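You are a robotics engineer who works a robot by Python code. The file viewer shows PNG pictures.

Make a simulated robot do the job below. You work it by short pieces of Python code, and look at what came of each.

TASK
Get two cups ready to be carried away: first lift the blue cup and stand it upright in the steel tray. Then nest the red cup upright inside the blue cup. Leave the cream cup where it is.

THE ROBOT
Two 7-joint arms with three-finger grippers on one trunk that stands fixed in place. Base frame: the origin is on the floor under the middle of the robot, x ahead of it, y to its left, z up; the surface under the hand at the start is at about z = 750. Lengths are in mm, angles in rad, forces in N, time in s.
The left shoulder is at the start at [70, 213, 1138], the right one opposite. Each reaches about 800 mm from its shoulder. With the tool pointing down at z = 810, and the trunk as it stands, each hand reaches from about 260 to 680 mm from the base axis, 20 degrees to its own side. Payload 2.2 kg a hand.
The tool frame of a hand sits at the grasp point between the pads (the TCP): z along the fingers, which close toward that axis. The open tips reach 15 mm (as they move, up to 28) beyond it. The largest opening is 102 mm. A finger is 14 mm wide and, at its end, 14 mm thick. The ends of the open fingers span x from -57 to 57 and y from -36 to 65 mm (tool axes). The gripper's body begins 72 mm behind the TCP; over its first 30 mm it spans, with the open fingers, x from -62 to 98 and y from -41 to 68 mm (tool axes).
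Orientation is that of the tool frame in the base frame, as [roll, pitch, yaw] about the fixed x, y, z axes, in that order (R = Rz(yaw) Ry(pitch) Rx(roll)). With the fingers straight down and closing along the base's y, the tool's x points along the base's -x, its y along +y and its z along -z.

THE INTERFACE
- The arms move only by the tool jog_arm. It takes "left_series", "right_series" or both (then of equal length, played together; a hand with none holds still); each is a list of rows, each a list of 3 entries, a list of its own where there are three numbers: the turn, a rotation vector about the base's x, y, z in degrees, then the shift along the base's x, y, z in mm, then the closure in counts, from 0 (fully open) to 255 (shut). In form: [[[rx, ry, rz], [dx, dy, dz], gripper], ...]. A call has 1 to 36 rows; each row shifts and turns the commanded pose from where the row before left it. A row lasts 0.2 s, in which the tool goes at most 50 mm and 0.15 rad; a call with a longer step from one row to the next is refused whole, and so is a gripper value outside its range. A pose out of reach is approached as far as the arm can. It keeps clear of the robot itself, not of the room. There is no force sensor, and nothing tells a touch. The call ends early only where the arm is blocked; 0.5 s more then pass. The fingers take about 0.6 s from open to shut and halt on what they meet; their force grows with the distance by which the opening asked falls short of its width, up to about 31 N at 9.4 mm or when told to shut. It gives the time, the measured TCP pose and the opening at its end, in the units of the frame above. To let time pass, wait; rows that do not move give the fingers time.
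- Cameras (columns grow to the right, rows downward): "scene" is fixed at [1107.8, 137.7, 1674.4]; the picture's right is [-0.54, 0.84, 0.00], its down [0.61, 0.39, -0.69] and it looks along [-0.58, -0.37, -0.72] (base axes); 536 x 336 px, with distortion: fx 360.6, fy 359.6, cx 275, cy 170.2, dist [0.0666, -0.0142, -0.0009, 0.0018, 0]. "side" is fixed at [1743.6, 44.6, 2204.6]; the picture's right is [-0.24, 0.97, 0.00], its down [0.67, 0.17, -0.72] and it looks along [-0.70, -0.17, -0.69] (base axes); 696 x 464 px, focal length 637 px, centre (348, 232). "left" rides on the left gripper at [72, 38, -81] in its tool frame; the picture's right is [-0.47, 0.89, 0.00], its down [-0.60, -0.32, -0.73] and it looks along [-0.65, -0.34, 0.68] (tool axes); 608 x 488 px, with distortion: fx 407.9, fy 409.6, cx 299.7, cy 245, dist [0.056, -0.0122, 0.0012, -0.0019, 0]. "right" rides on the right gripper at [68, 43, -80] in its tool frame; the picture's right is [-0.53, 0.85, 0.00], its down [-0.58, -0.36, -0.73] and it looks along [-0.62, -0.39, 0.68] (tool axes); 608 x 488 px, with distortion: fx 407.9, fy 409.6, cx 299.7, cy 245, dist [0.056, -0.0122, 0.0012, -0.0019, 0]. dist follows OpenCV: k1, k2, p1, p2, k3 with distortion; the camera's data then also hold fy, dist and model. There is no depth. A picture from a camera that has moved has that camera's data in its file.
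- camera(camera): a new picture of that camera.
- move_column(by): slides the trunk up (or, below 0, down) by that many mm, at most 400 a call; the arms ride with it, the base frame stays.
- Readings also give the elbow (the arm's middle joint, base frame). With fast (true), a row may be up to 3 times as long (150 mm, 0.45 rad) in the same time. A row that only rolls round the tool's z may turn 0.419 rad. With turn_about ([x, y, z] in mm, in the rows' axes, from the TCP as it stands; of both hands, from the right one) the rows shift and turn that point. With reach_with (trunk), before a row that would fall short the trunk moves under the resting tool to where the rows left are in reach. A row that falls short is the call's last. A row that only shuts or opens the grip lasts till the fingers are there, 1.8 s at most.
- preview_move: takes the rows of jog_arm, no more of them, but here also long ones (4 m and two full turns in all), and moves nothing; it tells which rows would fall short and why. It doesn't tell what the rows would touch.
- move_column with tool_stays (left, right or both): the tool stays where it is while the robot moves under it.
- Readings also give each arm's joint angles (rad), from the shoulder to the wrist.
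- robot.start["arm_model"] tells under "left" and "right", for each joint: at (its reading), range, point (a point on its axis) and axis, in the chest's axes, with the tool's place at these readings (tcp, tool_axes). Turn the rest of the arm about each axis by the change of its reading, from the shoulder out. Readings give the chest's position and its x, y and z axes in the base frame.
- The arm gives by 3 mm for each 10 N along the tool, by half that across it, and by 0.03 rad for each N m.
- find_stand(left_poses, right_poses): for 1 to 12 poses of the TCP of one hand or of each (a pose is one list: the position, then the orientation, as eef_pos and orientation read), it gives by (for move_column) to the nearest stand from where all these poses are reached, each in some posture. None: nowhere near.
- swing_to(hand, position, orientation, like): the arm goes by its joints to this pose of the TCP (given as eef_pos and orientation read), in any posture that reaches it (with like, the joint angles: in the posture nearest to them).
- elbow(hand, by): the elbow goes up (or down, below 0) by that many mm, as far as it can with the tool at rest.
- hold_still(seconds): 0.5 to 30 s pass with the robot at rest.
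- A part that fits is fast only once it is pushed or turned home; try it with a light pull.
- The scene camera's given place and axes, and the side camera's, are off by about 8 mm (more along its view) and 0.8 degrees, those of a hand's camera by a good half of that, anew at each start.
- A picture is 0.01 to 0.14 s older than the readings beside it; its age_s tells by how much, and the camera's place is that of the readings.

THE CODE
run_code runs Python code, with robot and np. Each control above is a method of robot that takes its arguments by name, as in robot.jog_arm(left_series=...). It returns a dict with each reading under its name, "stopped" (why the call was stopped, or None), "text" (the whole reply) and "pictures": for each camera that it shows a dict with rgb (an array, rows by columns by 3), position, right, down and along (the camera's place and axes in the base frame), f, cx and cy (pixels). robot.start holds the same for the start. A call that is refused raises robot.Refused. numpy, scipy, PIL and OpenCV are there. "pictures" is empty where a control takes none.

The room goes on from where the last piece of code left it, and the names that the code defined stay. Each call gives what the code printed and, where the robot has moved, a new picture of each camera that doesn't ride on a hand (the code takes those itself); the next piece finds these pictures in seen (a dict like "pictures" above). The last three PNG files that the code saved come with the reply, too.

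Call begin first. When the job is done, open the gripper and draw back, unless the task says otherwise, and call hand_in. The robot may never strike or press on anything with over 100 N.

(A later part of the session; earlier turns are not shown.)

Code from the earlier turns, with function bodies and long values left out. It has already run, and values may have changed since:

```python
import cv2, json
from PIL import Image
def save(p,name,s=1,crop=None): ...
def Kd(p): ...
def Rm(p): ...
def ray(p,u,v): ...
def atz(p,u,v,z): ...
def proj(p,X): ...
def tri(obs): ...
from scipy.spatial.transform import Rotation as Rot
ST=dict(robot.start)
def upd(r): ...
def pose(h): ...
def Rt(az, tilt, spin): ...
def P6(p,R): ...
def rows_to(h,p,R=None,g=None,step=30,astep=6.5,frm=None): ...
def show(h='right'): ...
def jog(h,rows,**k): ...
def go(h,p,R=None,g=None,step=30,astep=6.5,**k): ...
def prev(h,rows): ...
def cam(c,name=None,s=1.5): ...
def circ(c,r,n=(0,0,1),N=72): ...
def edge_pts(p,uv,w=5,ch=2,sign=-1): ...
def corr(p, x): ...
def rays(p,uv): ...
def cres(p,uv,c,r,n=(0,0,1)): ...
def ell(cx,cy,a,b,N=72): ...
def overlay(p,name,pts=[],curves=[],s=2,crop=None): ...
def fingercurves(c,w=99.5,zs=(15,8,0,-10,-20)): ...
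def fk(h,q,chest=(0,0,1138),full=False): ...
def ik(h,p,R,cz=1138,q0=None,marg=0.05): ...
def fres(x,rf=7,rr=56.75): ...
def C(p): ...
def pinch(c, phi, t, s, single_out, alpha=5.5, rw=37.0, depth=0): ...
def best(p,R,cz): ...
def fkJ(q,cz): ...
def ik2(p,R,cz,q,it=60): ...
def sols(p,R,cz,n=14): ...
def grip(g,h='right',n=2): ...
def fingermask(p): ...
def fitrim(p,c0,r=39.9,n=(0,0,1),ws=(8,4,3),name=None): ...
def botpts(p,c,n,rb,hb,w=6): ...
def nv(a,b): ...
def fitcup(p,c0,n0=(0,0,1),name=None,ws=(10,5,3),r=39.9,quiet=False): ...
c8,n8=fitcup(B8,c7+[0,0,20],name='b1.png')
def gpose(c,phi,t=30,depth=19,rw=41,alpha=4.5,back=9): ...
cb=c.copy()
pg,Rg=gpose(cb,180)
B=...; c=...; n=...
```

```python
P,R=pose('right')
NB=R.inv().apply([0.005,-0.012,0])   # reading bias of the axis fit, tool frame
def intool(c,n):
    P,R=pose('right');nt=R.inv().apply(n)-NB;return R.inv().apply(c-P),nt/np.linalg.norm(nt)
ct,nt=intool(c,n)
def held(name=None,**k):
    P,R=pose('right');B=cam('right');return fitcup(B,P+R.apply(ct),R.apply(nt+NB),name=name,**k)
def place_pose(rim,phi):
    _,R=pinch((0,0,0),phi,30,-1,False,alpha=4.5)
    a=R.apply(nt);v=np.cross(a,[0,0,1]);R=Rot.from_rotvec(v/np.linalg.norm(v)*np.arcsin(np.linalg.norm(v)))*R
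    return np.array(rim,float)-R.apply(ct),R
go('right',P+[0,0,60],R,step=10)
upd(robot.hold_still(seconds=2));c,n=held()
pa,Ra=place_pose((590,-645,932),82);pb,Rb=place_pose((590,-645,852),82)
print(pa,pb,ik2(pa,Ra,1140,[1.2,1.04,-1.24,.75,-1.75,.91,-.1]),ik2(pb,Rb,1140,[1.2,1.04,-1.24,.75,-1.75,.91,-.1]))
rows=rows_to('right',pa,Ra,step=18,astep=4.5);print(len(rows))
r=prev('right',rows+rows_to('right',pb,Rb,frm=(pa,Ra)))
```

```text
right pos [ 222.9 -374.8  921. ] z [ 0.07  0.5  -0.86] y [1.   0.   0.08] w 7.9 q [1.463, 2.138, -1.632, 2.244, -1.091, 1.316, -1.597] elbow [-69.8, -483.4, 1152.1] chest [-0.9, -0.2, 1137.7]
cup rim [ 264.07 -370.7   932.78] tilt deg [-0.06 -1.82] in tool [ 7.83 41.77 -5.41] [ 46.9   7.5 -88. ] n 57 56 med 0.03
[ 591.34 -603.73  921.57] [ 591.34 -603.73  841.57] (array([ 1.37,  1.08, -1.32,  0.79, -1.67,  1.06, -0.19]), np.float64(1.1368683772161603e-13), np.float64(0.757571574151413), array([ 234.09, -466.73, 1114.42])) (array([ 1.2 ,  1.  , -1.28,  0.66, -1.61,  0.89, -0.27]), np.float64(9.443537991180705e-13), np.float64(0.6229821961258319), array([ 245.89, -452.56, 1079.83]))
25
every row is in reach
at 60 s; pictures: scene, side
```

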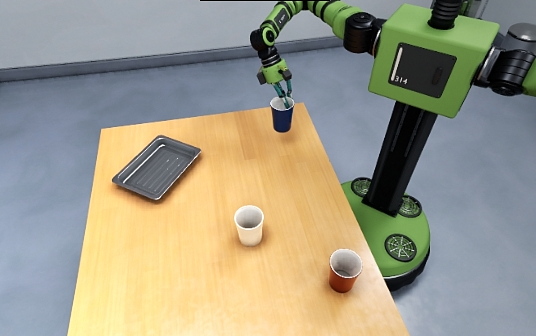

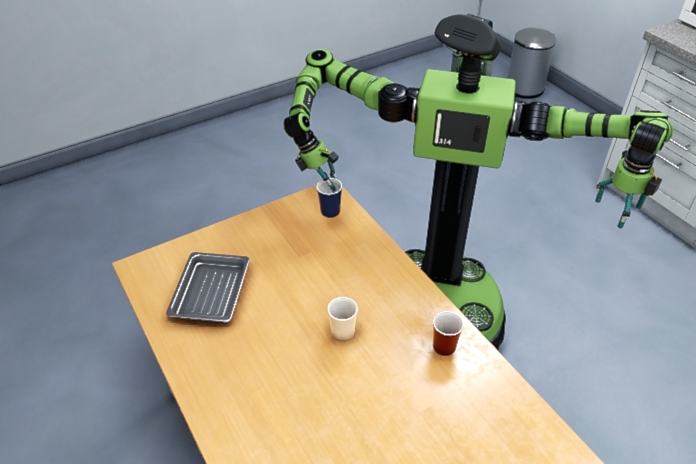

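```python
pa,Ra=place_pose((588,-648,932),82)
go('right',pa,Ra,step=18,astep=4.5)
c,n=held('b1.png')
```

```text
right pos [ 588.7 -608.8  922.6] z [ 0.47 -0.13 -0.87] y [-0.14 -0.99  0.07] w 7.9 q [1.414, 1.1, -1.443, 0.798, -1.595, 1.0, -0.185] elbow [230.2, -468.2, 1121.8] chest [-0.1, -1.1, 1147.4]
cup rim [ 588.16 -648.95  930.97] tilt deg [-0.94  0.68] in tool [ 7.24 40.31 -2.23] [ 47.    6.3 -88. ] n 57 46 med 0.02
at 66 s; pictures: scene, side, b1.png
```

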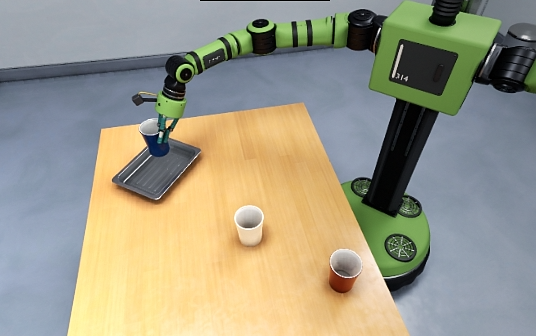

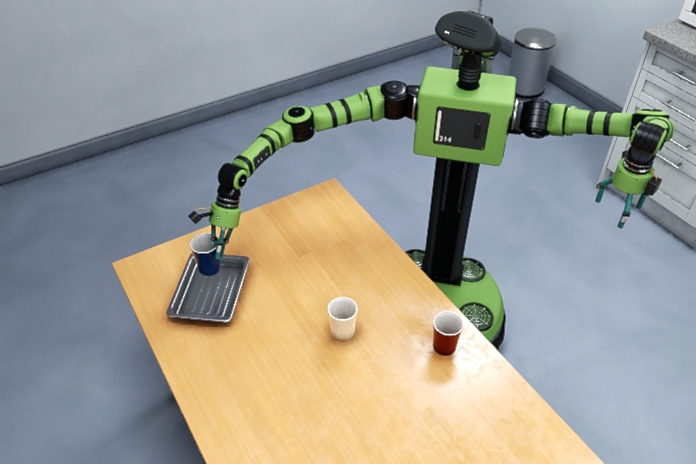

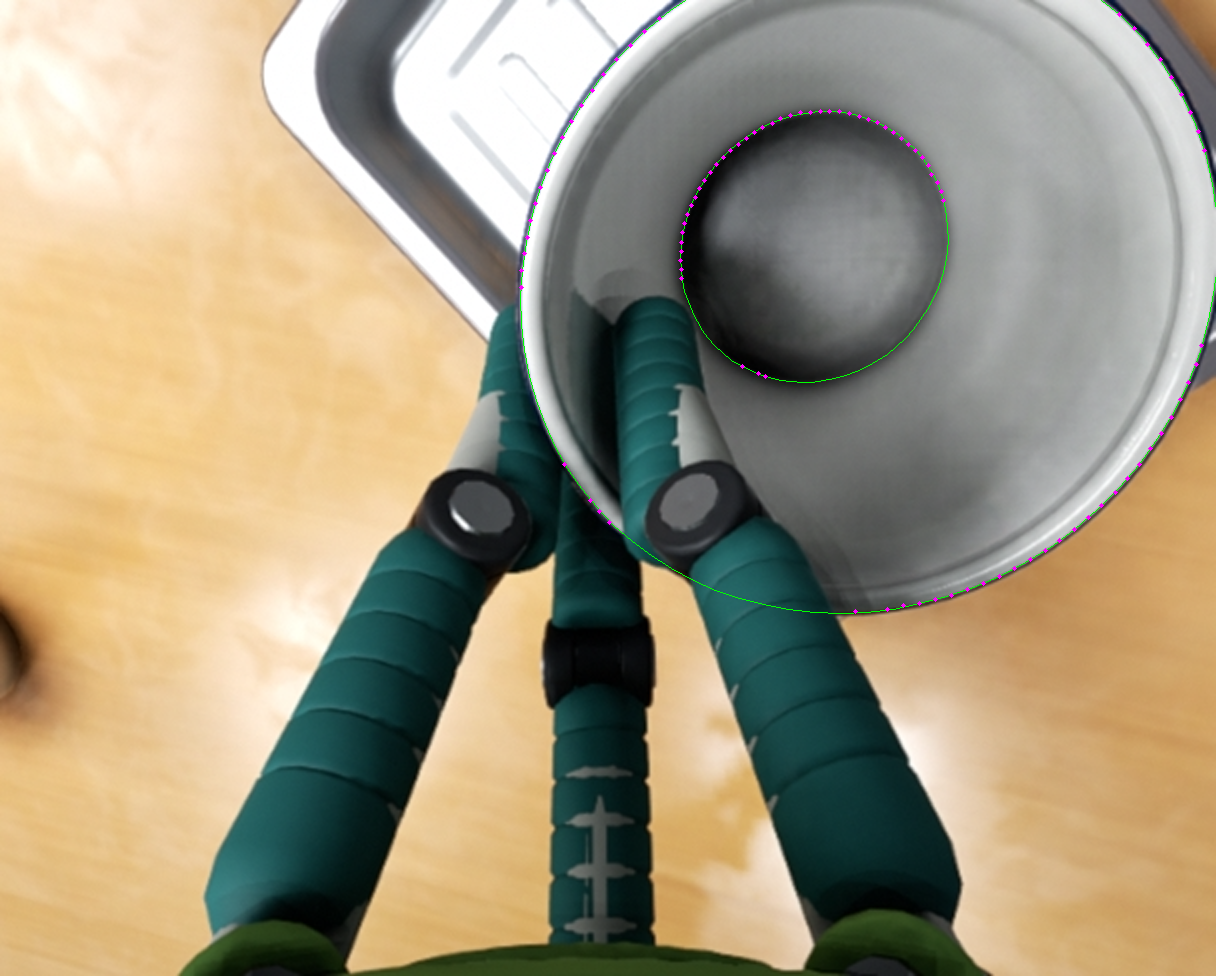

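```python
pb,Rb=place_pose((588,-648,868),82)
go('right',pb,Rb,step=10)
c,n=held()
z0=pose('right')[0][2];cmd=0
for k in range(8):
    r=upd(robot.jog_arm(right_series=[[[0,0,0],[0,0,-2],255],[[0,0,0],[0,0,0],255]]));cmd-=2
    P,R=pose('right');B=cam('right');c,n=fitcup(B,P+R.apply(ct),R.apply(nt+NB),quiet=True)
    lag=P[2]-z0-cmd
    print(cmd,P,'lag',round(lag,1),'fk',fkJ(ST['right_joint angles'],ST['chest position'][2])[0],'rim',c,R.inv().apply(n)*100,ST['right_grip_width'])
    if lag>2.2: break
save(B,'b1.png',2)
```

```text
right pos [ 587.4 -606.8  856.9] z [ 0.47 -0.12 -0.88] y [-0.13 -0.99  0.07] w 7.9 q [1.276, 1.038, -1.41, 0.698, -1.539, 0.895, -0.257] elbow [241.9, -458.7, 1093.0] chest [0.7, -0.6, 1139.4]
cup rim [ 588.96 -646.45  866.63] tilt deg [-0.47  0.51] in tool [ 9.21 39.7  -2.93] [ 46.9   6.2 -88.1] n 58 35 med 0.01
-2 [ 587.9 -606.3  853.6] lag -1.3 fk [ 588.42 -606.78  854.61] rim [ 589.14 -647.55  865.32] [ 46.84   6.42 -88.12] 7.9
-4 [ 588.9 -606.6  851.6] lag -1.3 fk [ 588.82 -606.14  852.1 ] rim [ 589.4  -647.44  862.54] [ 46.81   6.2  -88.15] 7.9
-6 [ 589.6 -604.9  849.6] lag -1.3 fk [ 588.88 -604.67  849.79] rim [ 588.67 -647.36  861.43] [ 46.78   6.26 -88.16] 7.9
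-8 [ 589.8 -605.   848.7] lag -0.2 fk [ 588.77 -605.07  847.79] rim [ 589.96 -647.06  859.  ] [ 46.79   6.2  -88.16] 7.9
-10 [ 589.3 -605.2  848.3] lag 1.4 fk [ 588.78 -605.88  847.12] rim [ 589.04 -647.03  858.1 ] [ 46.81   6.14 -88.15] 7.9
-12 [ 588.8 -606.6  846.9] lag 2.0 fk [ 589.21 -606.12  847.06] rim [ 587.82 -645.92  858.43] [ 46.97   5.98 -88.08] 7.9
-14 [ 588.7 -606.4  846.8] lag 3.9 fk [ 588.97 -606.26  846.23] rim [ 587.73 -645.67  858.42] [ 46.86   6.33 -88.11] 7.9
at 72 s; pictures: scene, side, b1.png
```

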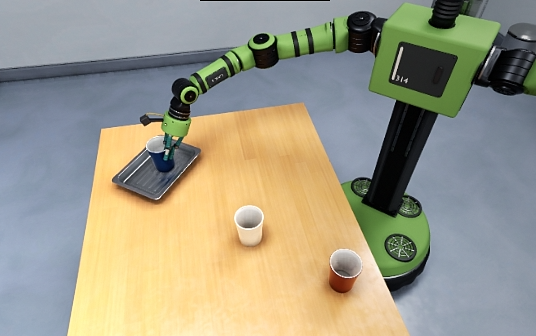

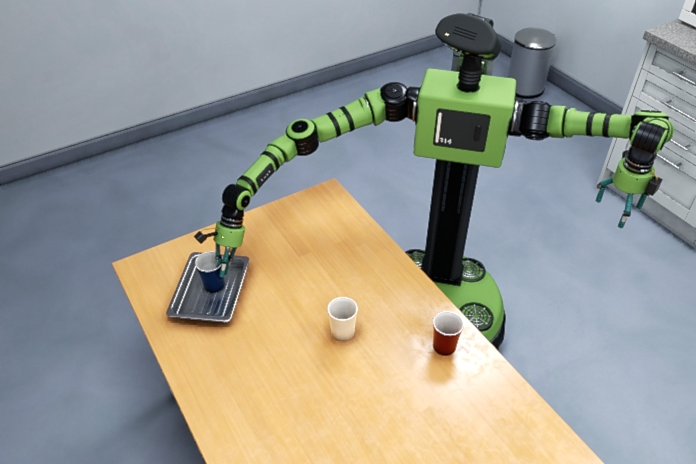

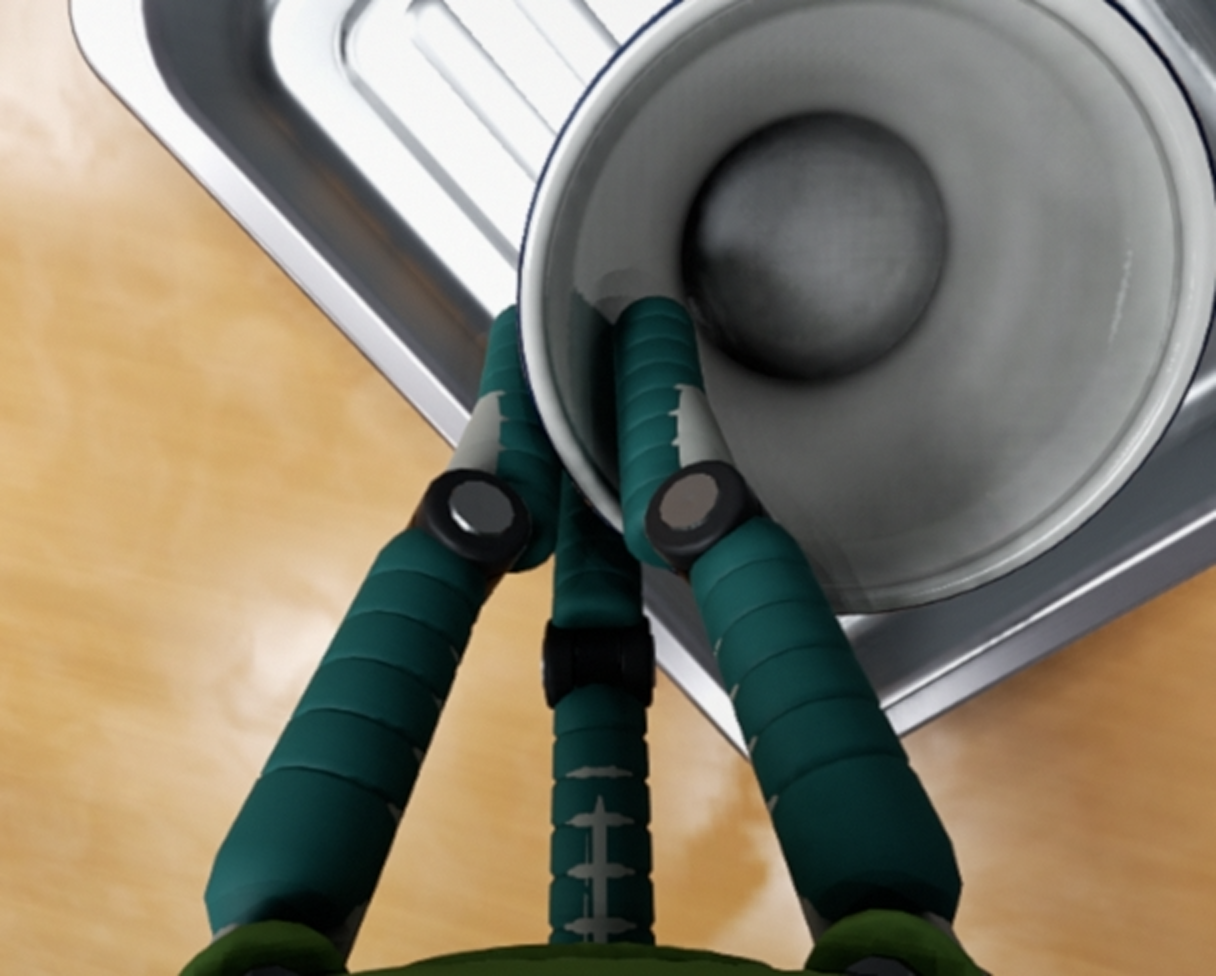

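```python
jog('right',[[[0,0,0],[0,0,3.5],255],[[0,0,0],[0,0,0],255]])
jog('right',[[[0,0,0],[0,0,0],g] for g in (235,220,205,190,175,160,160)])
B=cam('right');c,n=fitcup(B,c,(0,0,1))
P,R=pose('right')
go('right',P+[0,0,60],R,step=12)
B=cam('right');cB1,n=fitcup(B,c,(0,0,1),name='b1.png')
go('right',P+[0,0,130],R,step=20)
B=cam('right');cB2,n=fitcup(B,c,(0,0,1),name='b2.png')
```

```text
right pos [ 589.  -606.8  846.9] z [ 0.47 -0.12 -0.88] y [-0.13 -0.99  0.07] w 7.9 q [1.257, 1.021, -1.405, 0.668, -1.529, 0.878, -0.276] elbow [242.5, -461.2, 1089.1] chest [-1.0, 0.8, 1139.7]
right pos [ 589.4 -606.8  845.3] z [ 0.47 -0.12 -0.88] y [-0.13 -0.99  0.07] w 36.4 q [1.253, 1.016, -1.403, 0.661, -1.527, 0.878, -0.279] elbow [246.8, -456.6, 1085.5] chest [-1.1, -0.5, 1140.1]
cup rim [ 589.76 -647.    857.67] tilt deg [-0.43  0.47] in tool [ 9.57 40.57 -5.63] [ 47.    6.4 -88.1] n 72 27 med 0.0
right pos [ 587.2 -606.4  906.2] z [ 0.47 -0.12 -0.88] y [-0.13 -0.99  0.07] w 36.4 q [1.382, 1.086, -1.408, 0.78, -1.602, 1.004, -0.204] elbow [236.0, -466.1, 1112.2] chest [-1.2, -0.4, 1140.1]
cup rim [ 588.79 -647.22  859.64] tilt deg [-0.56  0.52] in tool [-17.47  36.91  46.57] [ 46.8   6.2 -88.2] n 107 45 med 0.01
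right pos [ 591.4 -606.4  974.9] z [ 0.47 -0.13 -0.88] y [-0.14 -0.99  0.07] w 36.4 q [1.538, 1.08, -1.389, 0.77, -1.662, 1.162, -0.208] elbow [234.3, -467.7, 1139.0] chest [-1.2, -0.3, 1140.1]
cup rim [ 590.22 -648.24  858.63] tilt deg [-0.62  0.69] in tool [-53.01  33.18 106.58] [ 46.7   6.1 -88.2] n 99 60 med 0.01
at 78 s; pictures: scene, side, b1.png, b2.png
```

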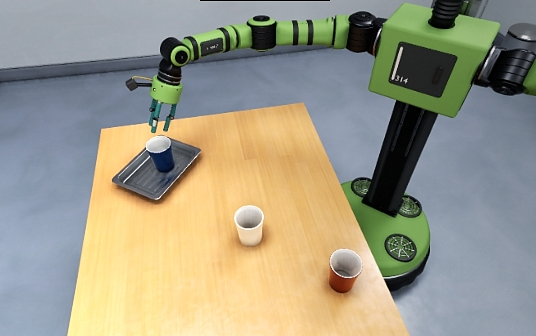

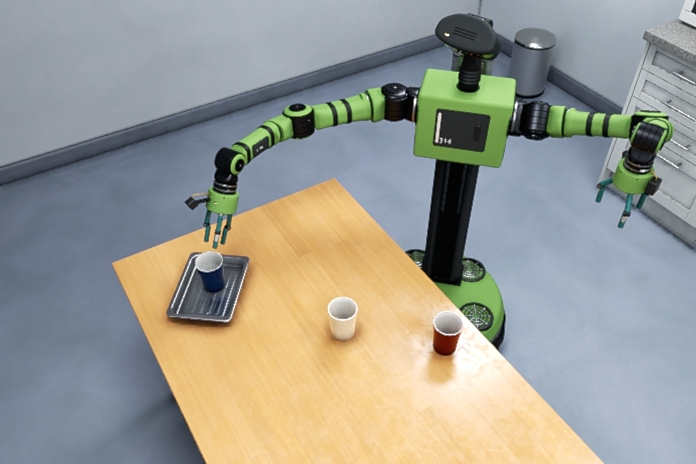

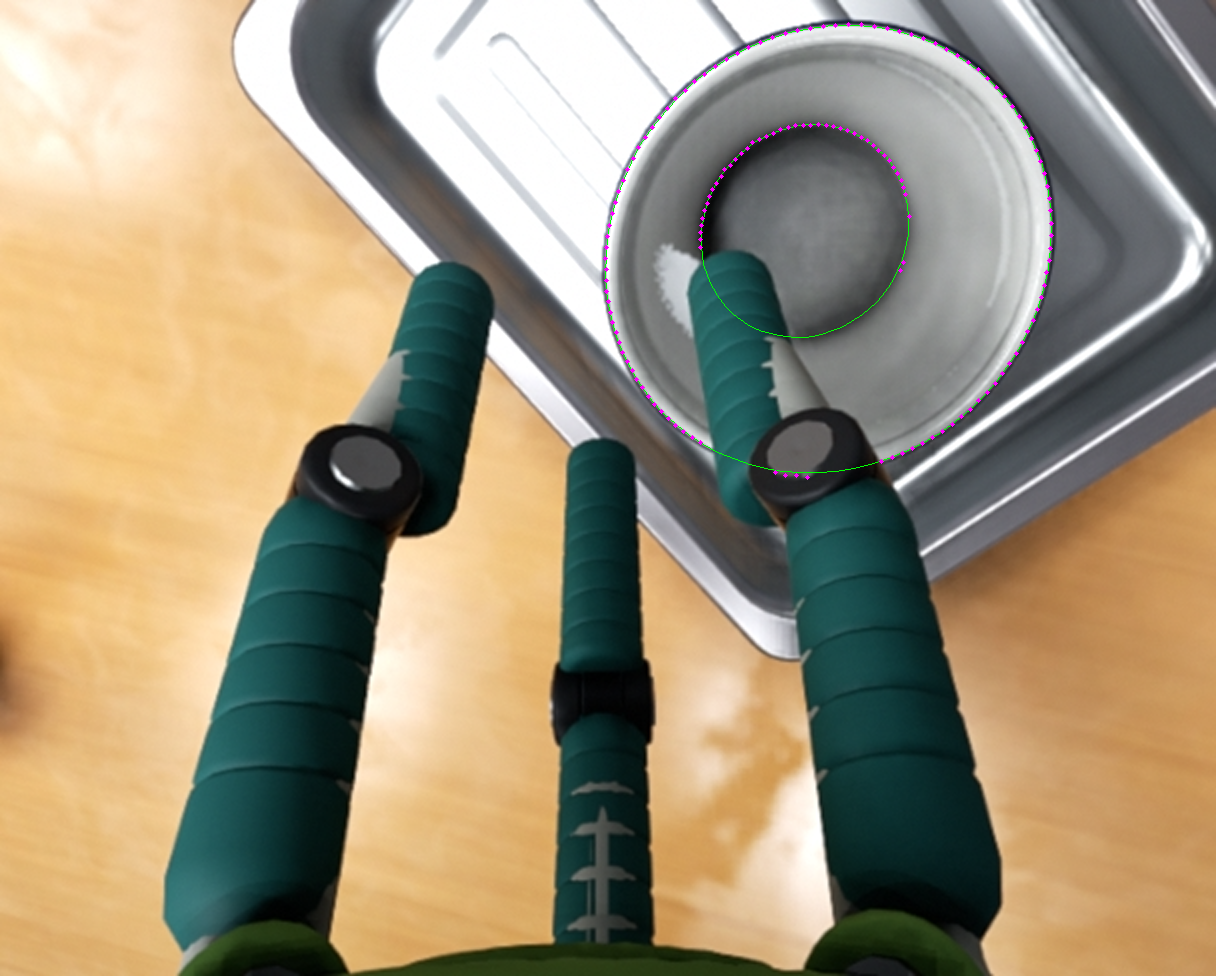

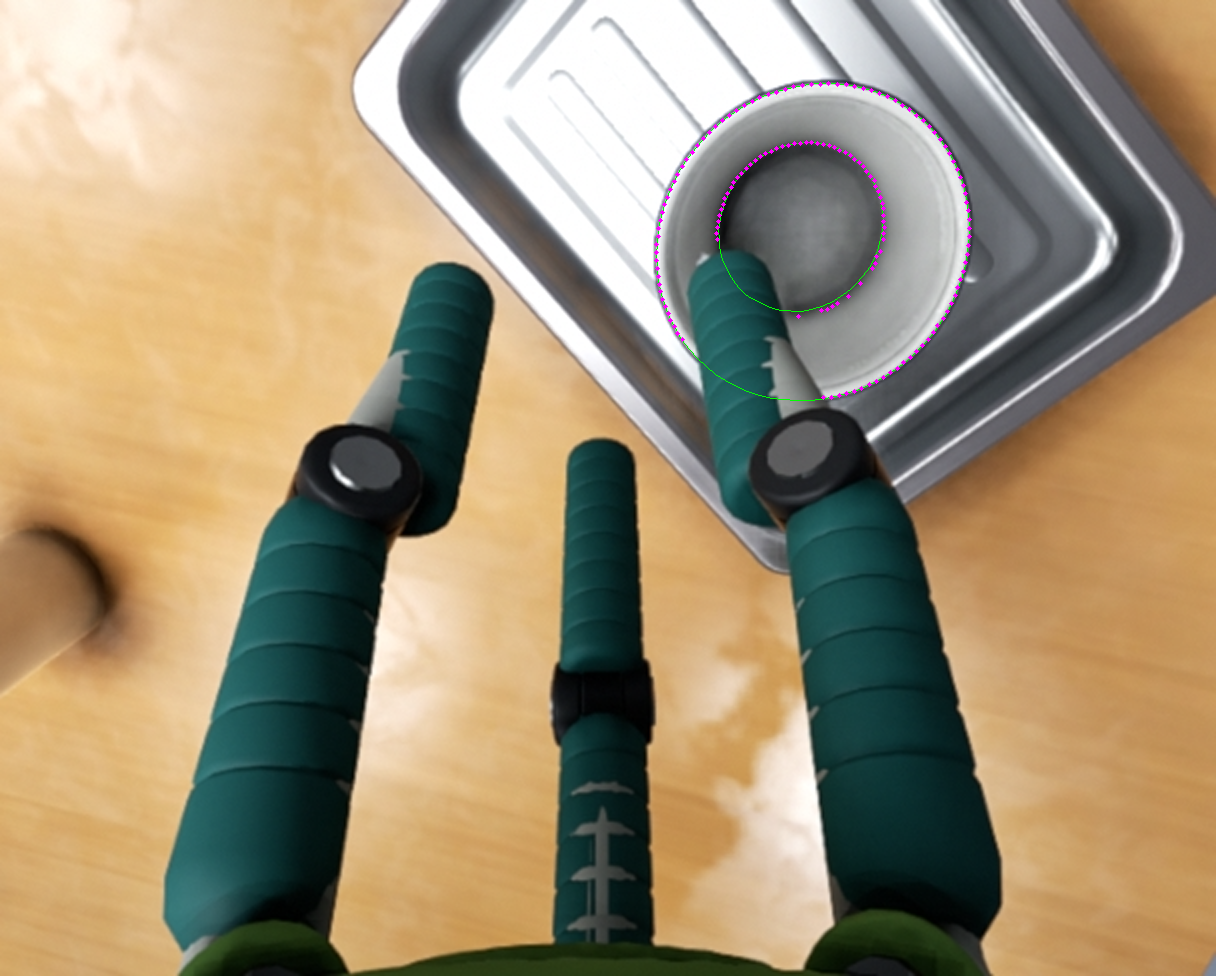

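```python
cBlue=np.array([589.6,-647.5,858.6]);Rtray=pose('right')[1]
cr=np.array([632,45,854.])
pg,Rg=gpose(cr,158)
rows=rows_to('right',pg+[0,0,130],Rg,step=30,astep=5)
r=prev('right',rows+rows_to('right',pg,Rg,frm=(pg+[0,0,130],Rg)))
if 'every row' in r['text']:
    jog('right',rows); B=cam('right','b1.png',2)
```

```text
every row is in reach
right pos [593.4  56.  973. ] z [ 0.25  0.44 -0.86] y [ 0.93 -0.37  0.08] w 36.4 q [1.51, 0.243, -1.429, 1.267, -1.642, 1.143, -0.194] elbow [369.5, -258.7, 1125.3] chest [0.2, 0.5, 1145.5]
at 83 s; pictures: scene, side, b1.png
```

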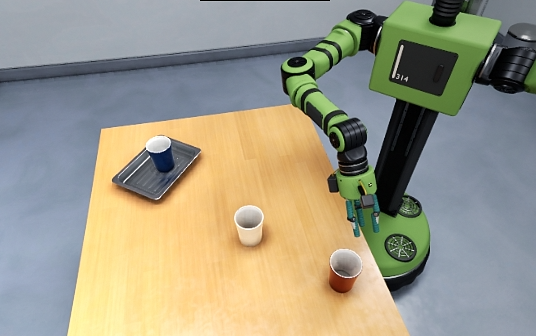

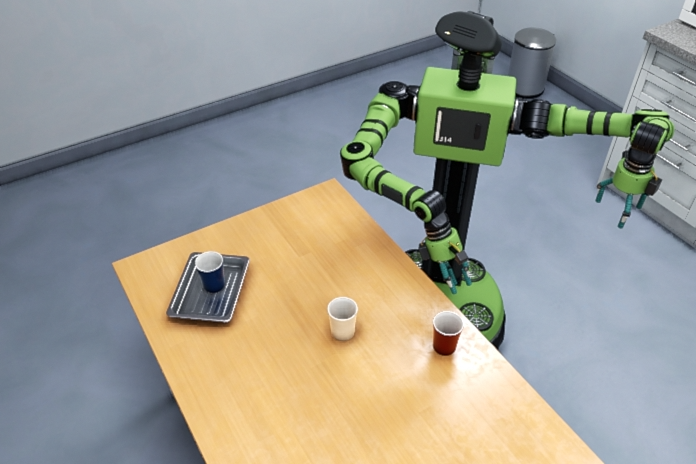

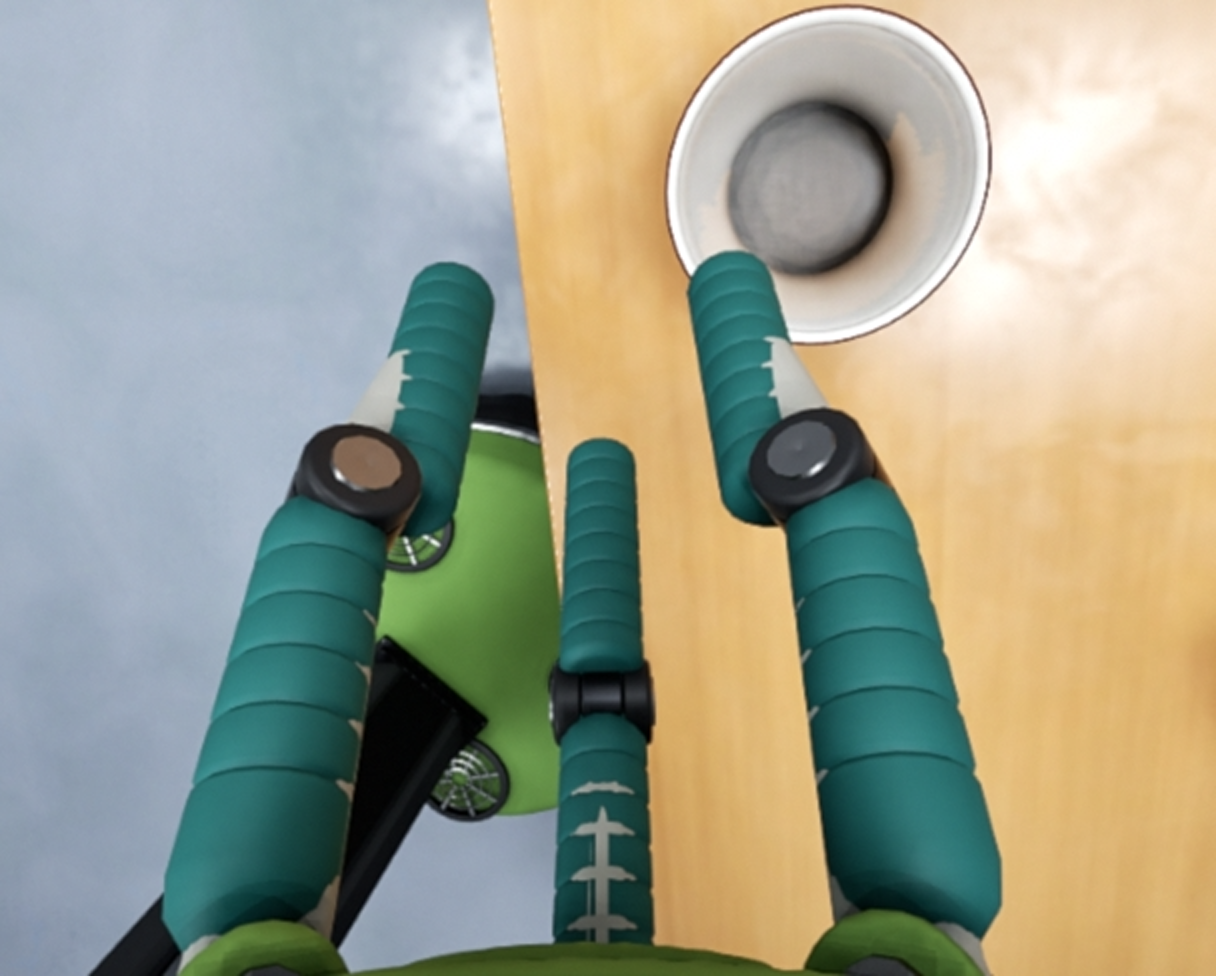

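```python
c=atz(C(B),829/2,175/2,854);print(c)
c,n=fitcup(B,c,name='b2.png')
pg,Rg=gpose(c,158,depth=15.5,back=10)
go('right',pg+[0,0,55],Rg,step=20)
B=cam('right');c,n=fitcup(B,c,name='b1.png')
```

```text
[650.69  55.79 854.  ]
cup rim [647.18  55.78 855.3 ] tilt deg [-0.19 -0.66] in tool [-43.55  40.9  114.79] [ 49.    7.7 -86.8] n 97 80 med 0.03
right pos [606.7  67.4 904.7] z [ 0.26  0.43 -0.86] y [ 0.92 -0.37  0.09] w 36.4 q [1.4, 0.169, -1.475, 1.124, -1.695, 1.031, -0.278] elbow [367.6, -234.4, 1094.2] chest [0.1, 0.8, 1145.5]
cup rim [647.79  56.38 854.7 ] tilt deg [-0.31 -0.73] in tool [-22.17  37.8   48.88] [ 48.6   8.5 -87. ] n 106 66 med 0.01
at 84 s; pictures: scene, side, b2.png, b1.png
```

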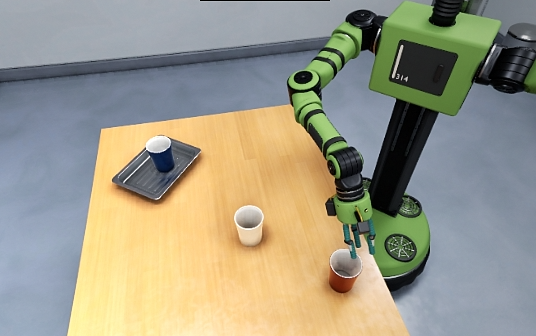

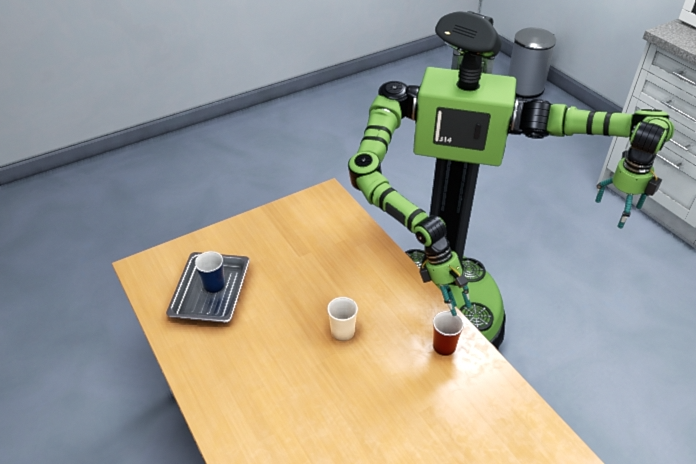

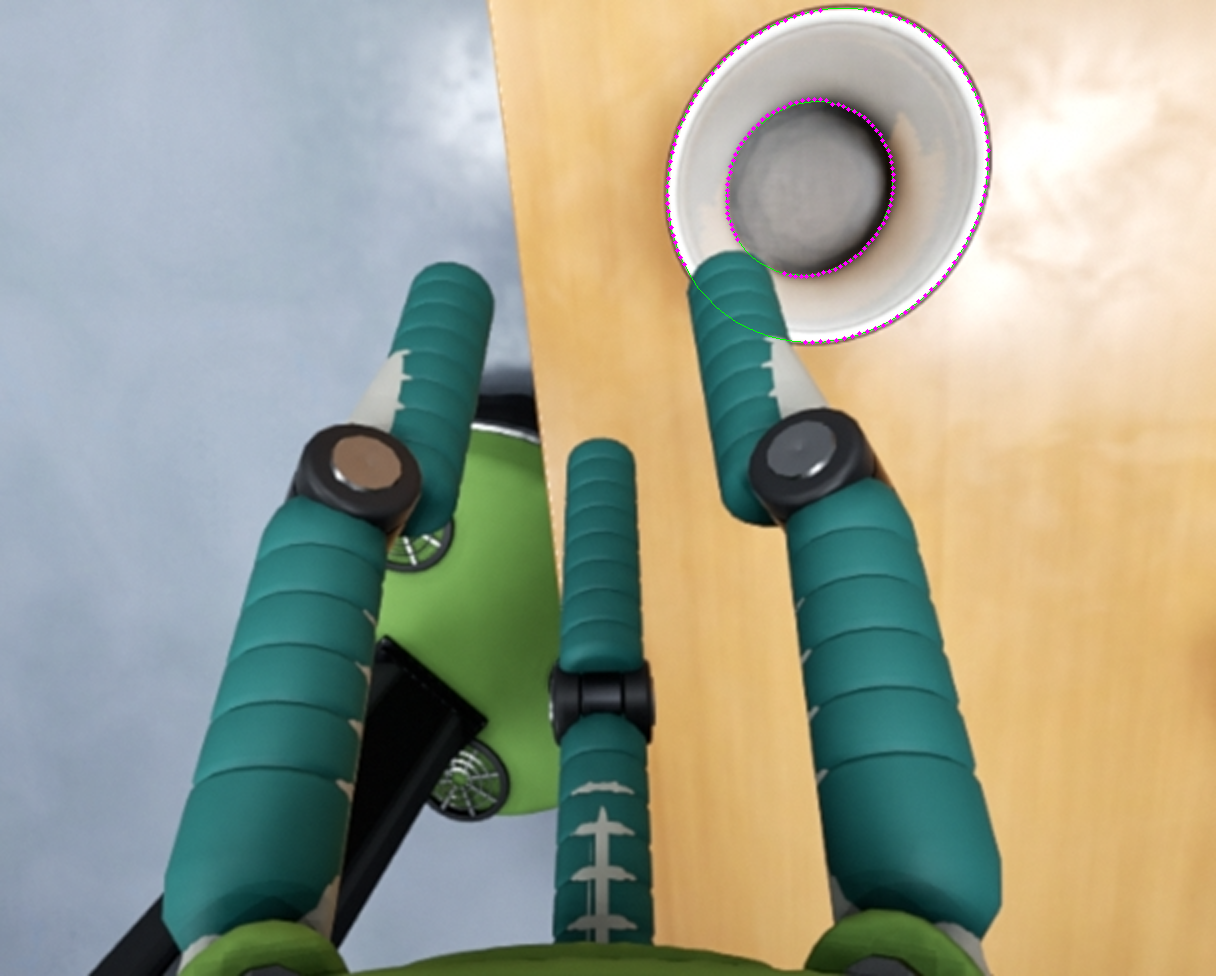

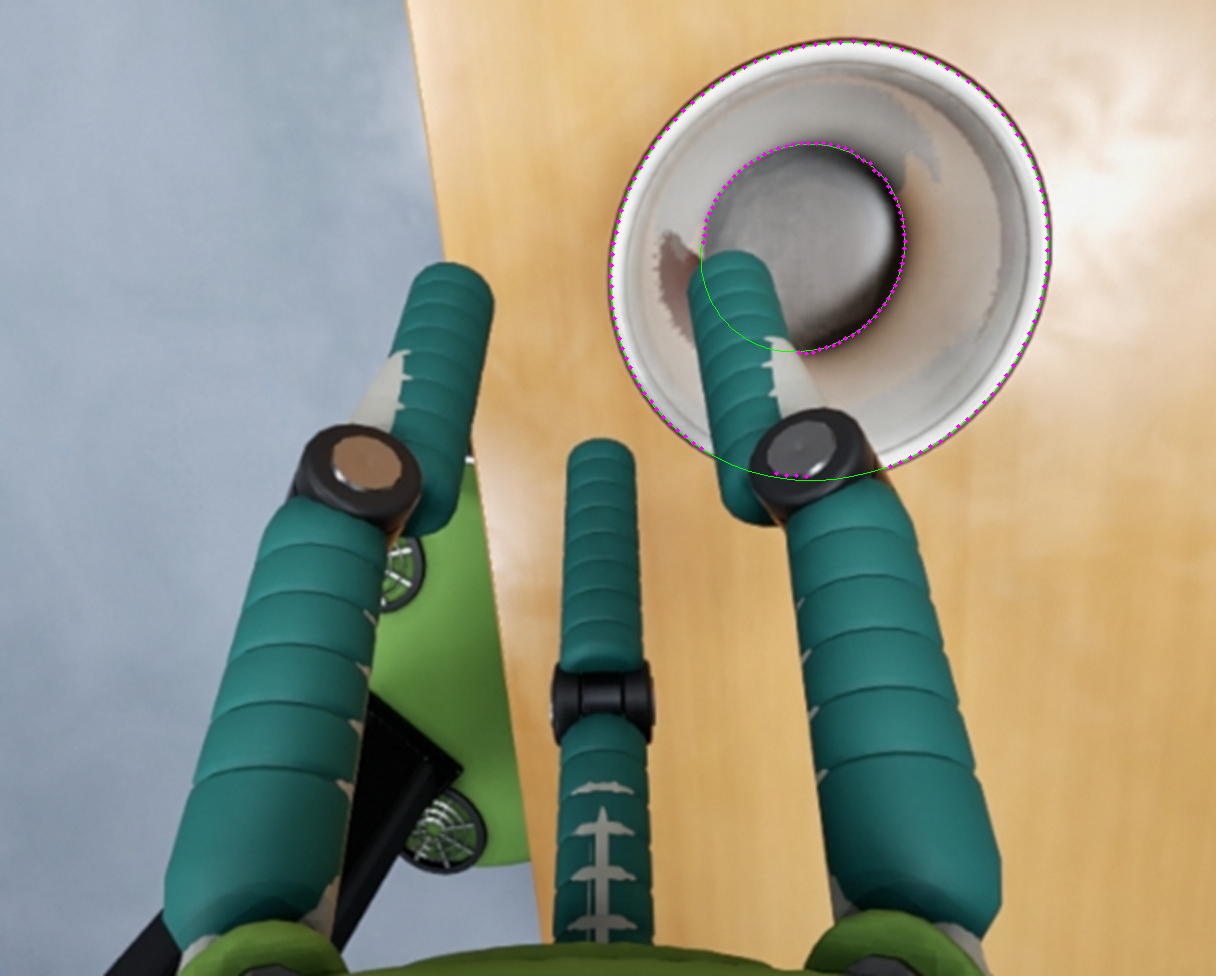

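```python
cr=c.copy();pg,Rg=gpose(cr,158,depth=15.5,back=10,rw=41.5)
go('right',pg,Rg,step=12)
B=cam('right');c,n=fitcup(B,c,name='b2.png');nup=n.copy()
err=(pg-cr)-(pose('right')[0]-c);print('err',err)
if np.linalg.norm(err)<4:
    jog('right',[[[0,0,0],[0,0,0],g] for g in (180,200,220,255,255,255,255)])
    upd(robot.hold_still(seconds=1))
    B=cam('right');c,n=fitcup(B,c,n)
    for k in range(4):
        jog('right',[[[0,0,0],[0,0,3],255]]*2)
        B=cam('right');c,n=fitcup(B,c+[0,0,6],n,name='b1.png',ws=(16,10,5,3))
        if ST['right_grip_width']>10: break
```

```text
right pos [608.3  66.7 846.8] z [ 0.24  0.44 -0.86] y [ 0.93 -0.37  0.07] w 36.4 q [1.312, 0.141, -1.491, 1.042, -1.712, 0.962, -0.34] elbow [362.5, -228.4, 1066.2] chest [1.0, 0.1, 1138.9]
cup rim [646.35  54.71 854.37] tilt deg [-0.18 -0.71] in tool [ 5.1  40.2  -2.53] [ 48.7   7.2 -87.1] n 84 65 med 0.03
err [-1.81 -1.28  0.75]
right pos [608.4  66.4 847.1] z [ 0.25  0.43 -0.87] y [ 0.92 -0.37  0.08] w 7.2 q [1.314, 0.141, -1.494, 1.047, -1.719, 0.962, -0.333] elbow [362.5, -228.4, 1066.2] chest [0.8, -0.0, 1138.9]
cup rim [648.32  53.89 855.62] tilt deg [ 0.19 -1.21] in tool [ 5.54 42.22 -2.97] [ 47.6   8.7 -87.5] n 68 81 med 0.02
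right pos [608.8  65.9 851.9] z [ 0.24  0.44 -0.87] y [ 0.93 -0.37  0.07] w 7.2 q [1.323, 0.143, -1.487, 1.049, -1.71, 0.972, -0.335] elbow [363.6, -229.1, 1064.7] chest [1.2, 0.1, 1138.9]
cup rim [649.35  55.49 859.72] tilt deg [ 0.62 -1.61] in tool [ 7.28 41.93 -1.52] [ 47.6   9.  -87.5] n 66 77 med 0.02
right pos [610.   66.8 858.6] z [ 0.24  0.44 -0.87] y [ 0.93 -0.37  0.07] w 7.2 q [1.332, 0.145, -1.484, 1.056, -1.707, 0.983, -0.33] elbow [363.3, -227.3, 1069.6] chest [1.2, 0.1, 1138.9]
cup rim [649.2   54.53 865.  ] tilt deg [ 0.67 -1.56] in tool [ 4.65 41.28 -1.44] [ 47.7   9.  -87.4] n 66 79 med 0.01
right pos [608.5  66.  863.9] z [ 0.24  0.44 -0.87] y [ 0.93 -0.37  0.07] w 7.2 q [1.342, 0.152, -1.482, 1.068, -1.705, 0.991, -0.321] elbow [364.3, -229.1, 1072.2] chest [1.3, 0.2, 1138.9]
cup rim [648.25  55.77 871.72] tilt deg [ 0.72 -1.58] in tool [ 7.18 41.13 -1.64] [ 47.7   9.1 -87.4] n 66 79 med 0.01
right pos [609.3  65.6 870.7] z [ 0.24  0.44 -0.87] y [ 0.93 -0.37  0.07] w 7.2 q [1.353, 0.154, -1.478, 1.073, -1.7, 1.002, -0.318] elbow [365.2, -231.0, 1075.2] chest [1.2, 0.1, 1138.9]
cup rim [649.01  53.52 877.79] tilt deg [ 0.66 -1.64] in tool [ 5.3  41.73 -1.83] [ 47.6   9.  -87.5] n 67 78 med 0.02
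at 92 s; pictures: scene, side, b2.png, b1.png
```

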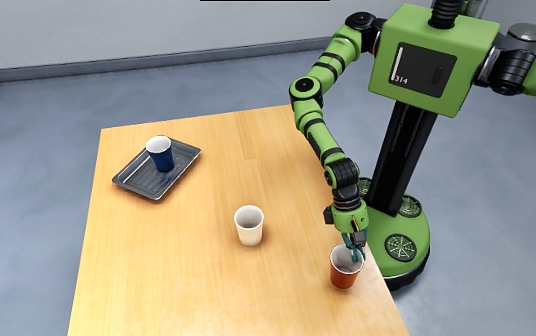

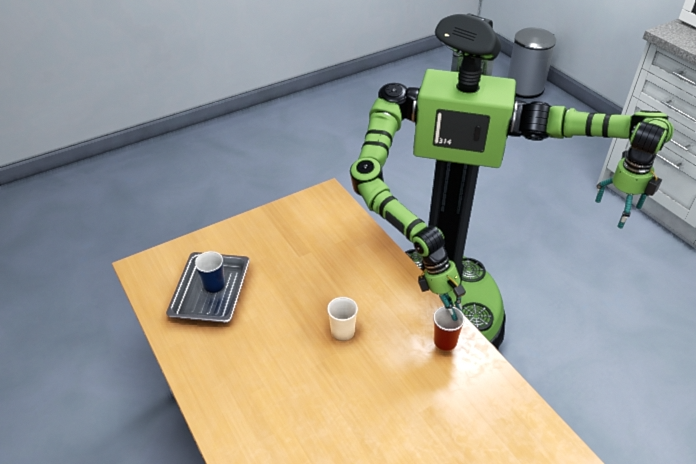

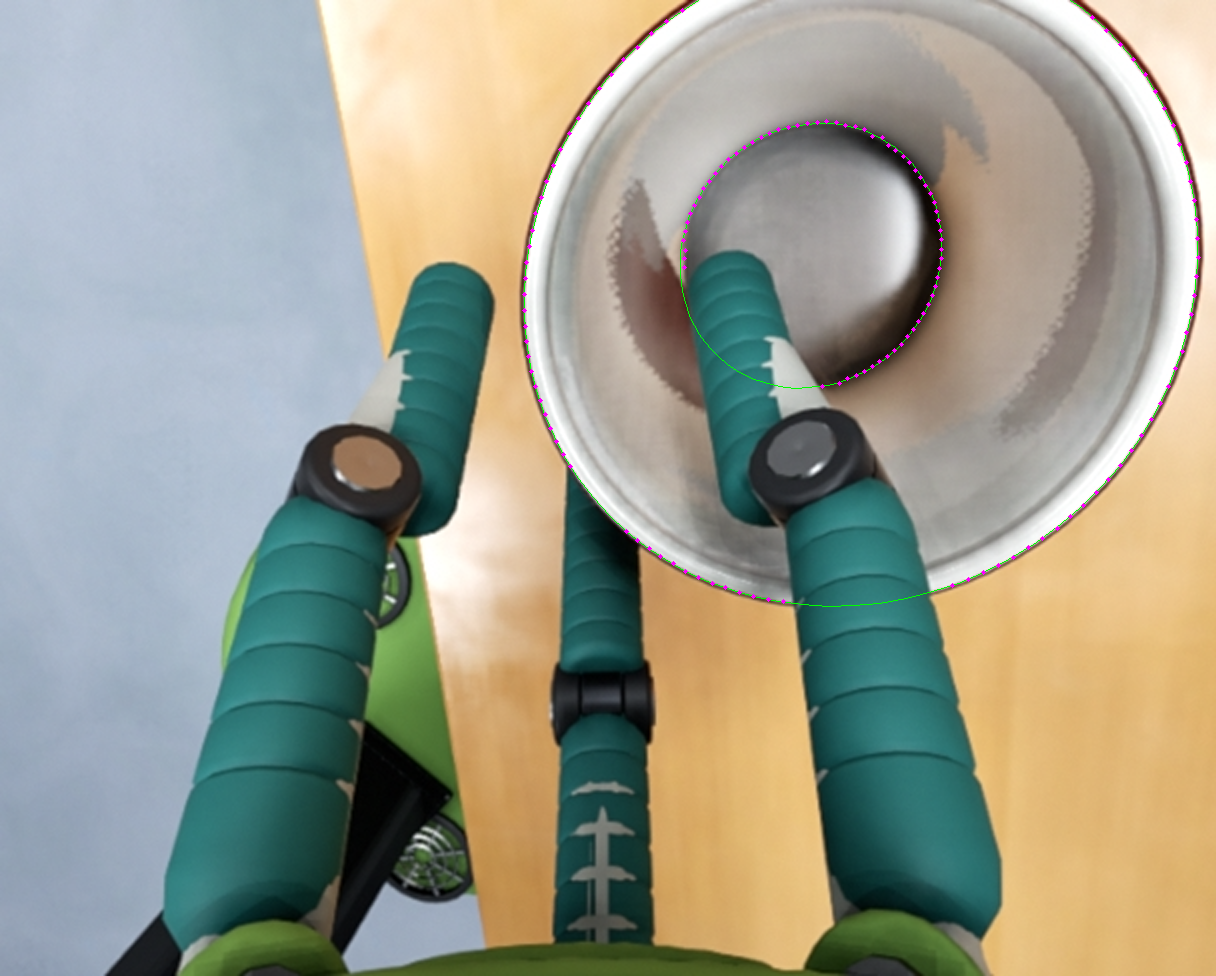

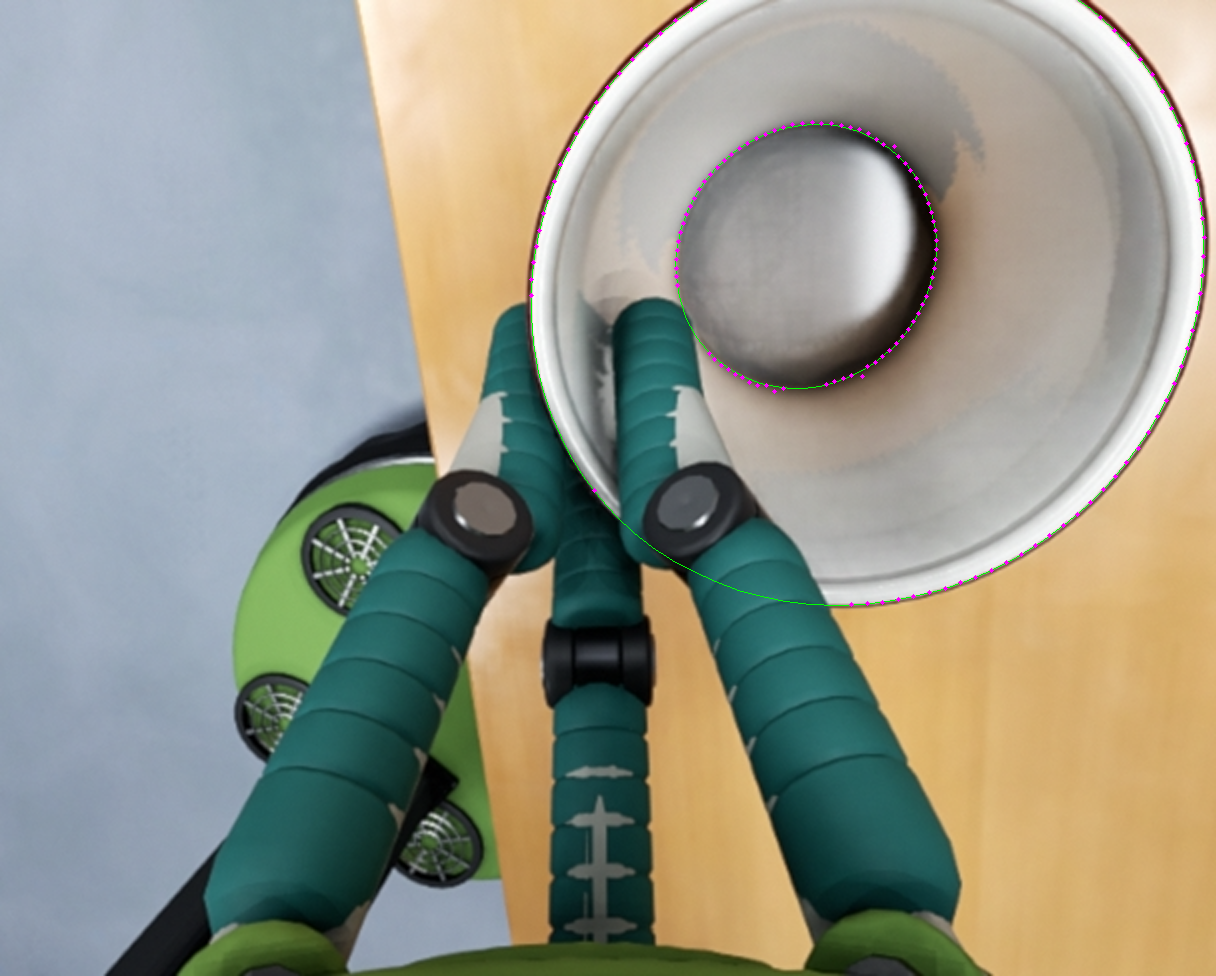

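```python
P,R=pose('right');NB=R.inv().apply(nup-[0,0,1])
_,nt=intool(c,n);ct=np.array([6.0,41.6,-1.8])
W=[place_pose((648,55,900),158),place_pose((520,-120,900),140),place_pose((490,-400,900),110),place_pose((500,-450,985),102)]
rows=[];frm=pose('right')
for w in W: rows+=rows_to('right',w[0],w[1],step=20,astep=4,frm=frm);frm=w
print(len(rows))
r=prev('right',rows[:36])
if 'every row' in r['text']:
    jog('right',rows); c,n=held('b1.png')
```

```text
32
every row is in reach
right pos [ 488.7 -410.5  976.8] z [ 0.5   0.02 -0.87] y [ 0.21 -0.97  0.1 ] w 7.2 q [1.367, 1.497, -1.285, 1.958, -1.773, 1.18, 0.26] elbow [120.6, -512.1, 1140.1] chest [-0.5, 0.2, 1141.5]
cup rim [ 502.68 -449.82  984.37] tilt deg [-0.77  0.07] in tool [ 6.52 41.91 -0.37] [ 47.6   9.3 -87.4] n 70 30 med 0.02
at 99 s; pictures: scene, side, b1.png
```

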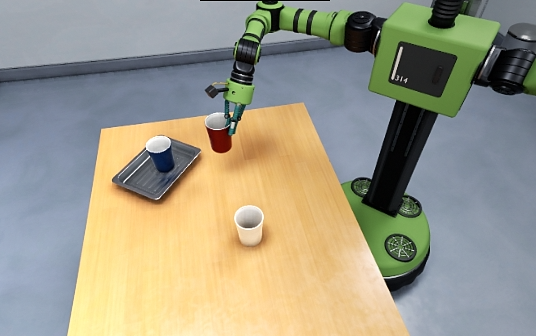

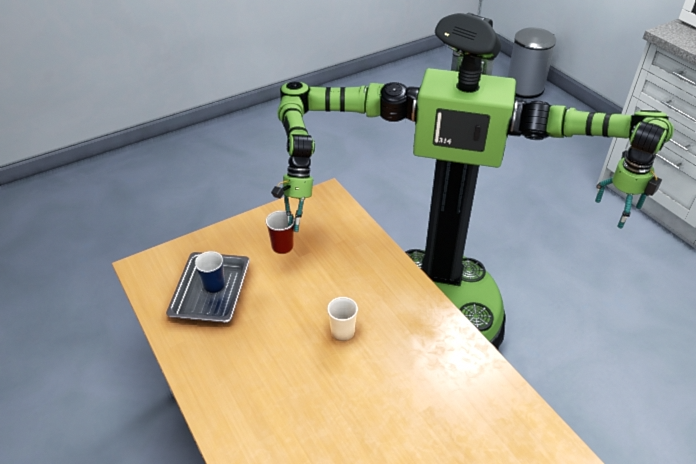

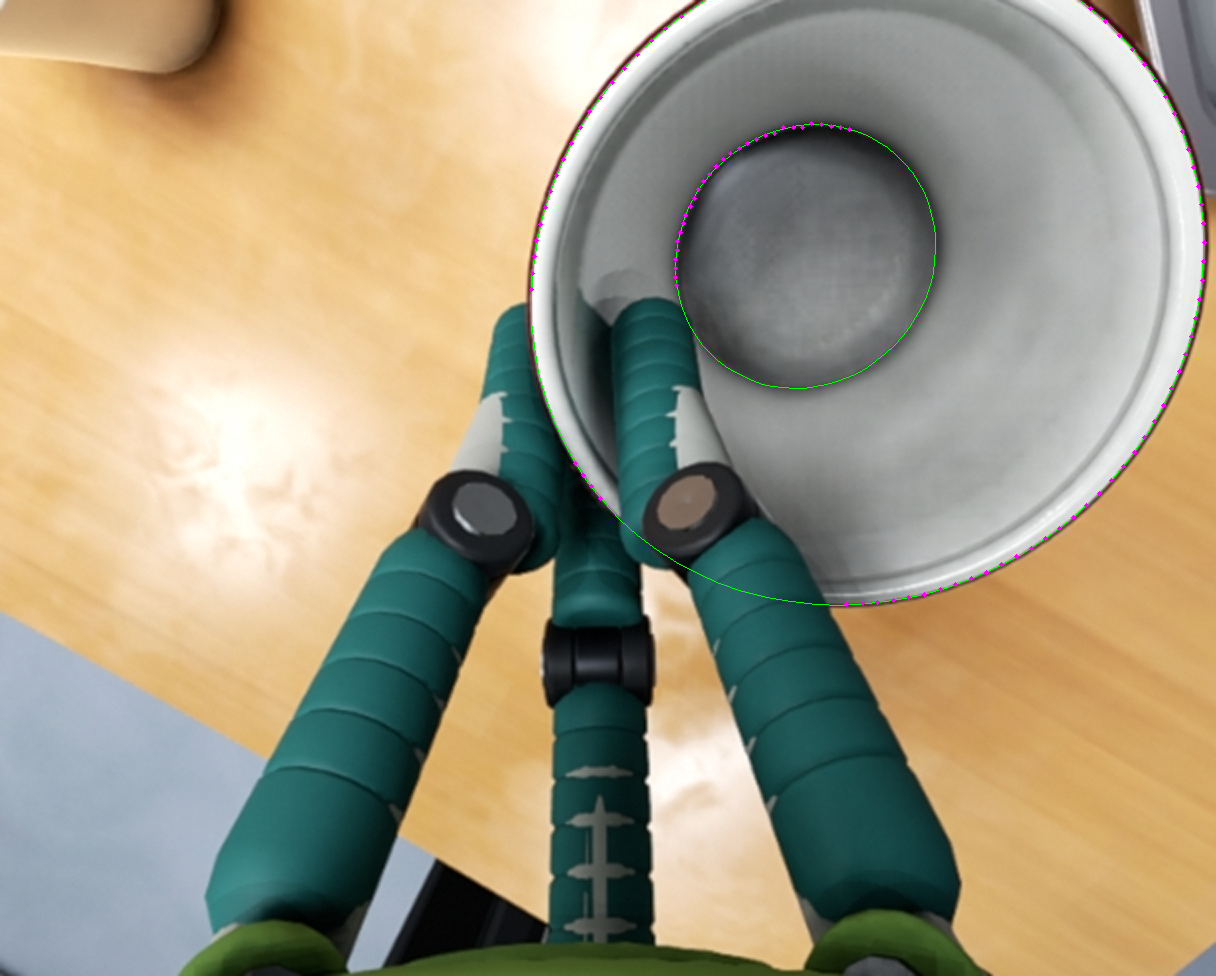

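```python
pa,Ra=place_pose([cBlue[0],cBlue[1],983],82);pb,Rb=place_pose([cBlue[0],cBlue[1],890],82)
rows=rows_to('right',pa,Ra,step=18,astep=4)
r=prev('right',rows+rows_to('right',pb,Rb,frm=(pa,Ra)))
def zoom(name):
    a=cam('scene');b=cam('side')
    A=cv2.resize(np.ascontiguousarray(a['rgb'][85:205,105:215]),None,fx=6,fy=6,interpolation=cv2.INTER_CUBIC)
    Bb=cv2.resize(np.ascontiguousarray(b['rgb'][205:325,155:265]),None,fx=6,fy=6,interpolation=cv2.INTER_CUBIC)
    Image.fromarray(np.hstack([A,Bb]).astype(np.uint8)).save(name);return a,b
if 'every row' in r['text']:
    jog('right',rows); c,n=held('b1.png'); zoom('z.png')
    P,R=pose('right');print('true-axis tilt',np.degrees(R.apply(nt)[:2]),'rim by pose',P+R.apply(ct))
```

```text
every row is in reach
right pos [ 589.4 -606.7  972.5] z [ 0.48 -0.14 -0.87] y [-0.14 -0.99  0.08] w 7.2 q [1.443, 1.103, -1.251, 0.834, -1.751, 1.164, -0.171] elbow [230.9, -468.0, 1133.7] chest [-0.2, -1.0, 1143.6]
cup rim [ 588.84 -648.38  980.79] tilt deg [-0.58  0.32] in tool [ 7.03 41.88 -1.62] [ 48.1   7.8 -87.3] n 68 47 med 0.01
true-axis tilt [-0.23 -0.33] rim by pose [ 587.9  -647.99  980.43]
at 105 s; pictures: scene, side, b1.png, z.png
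```

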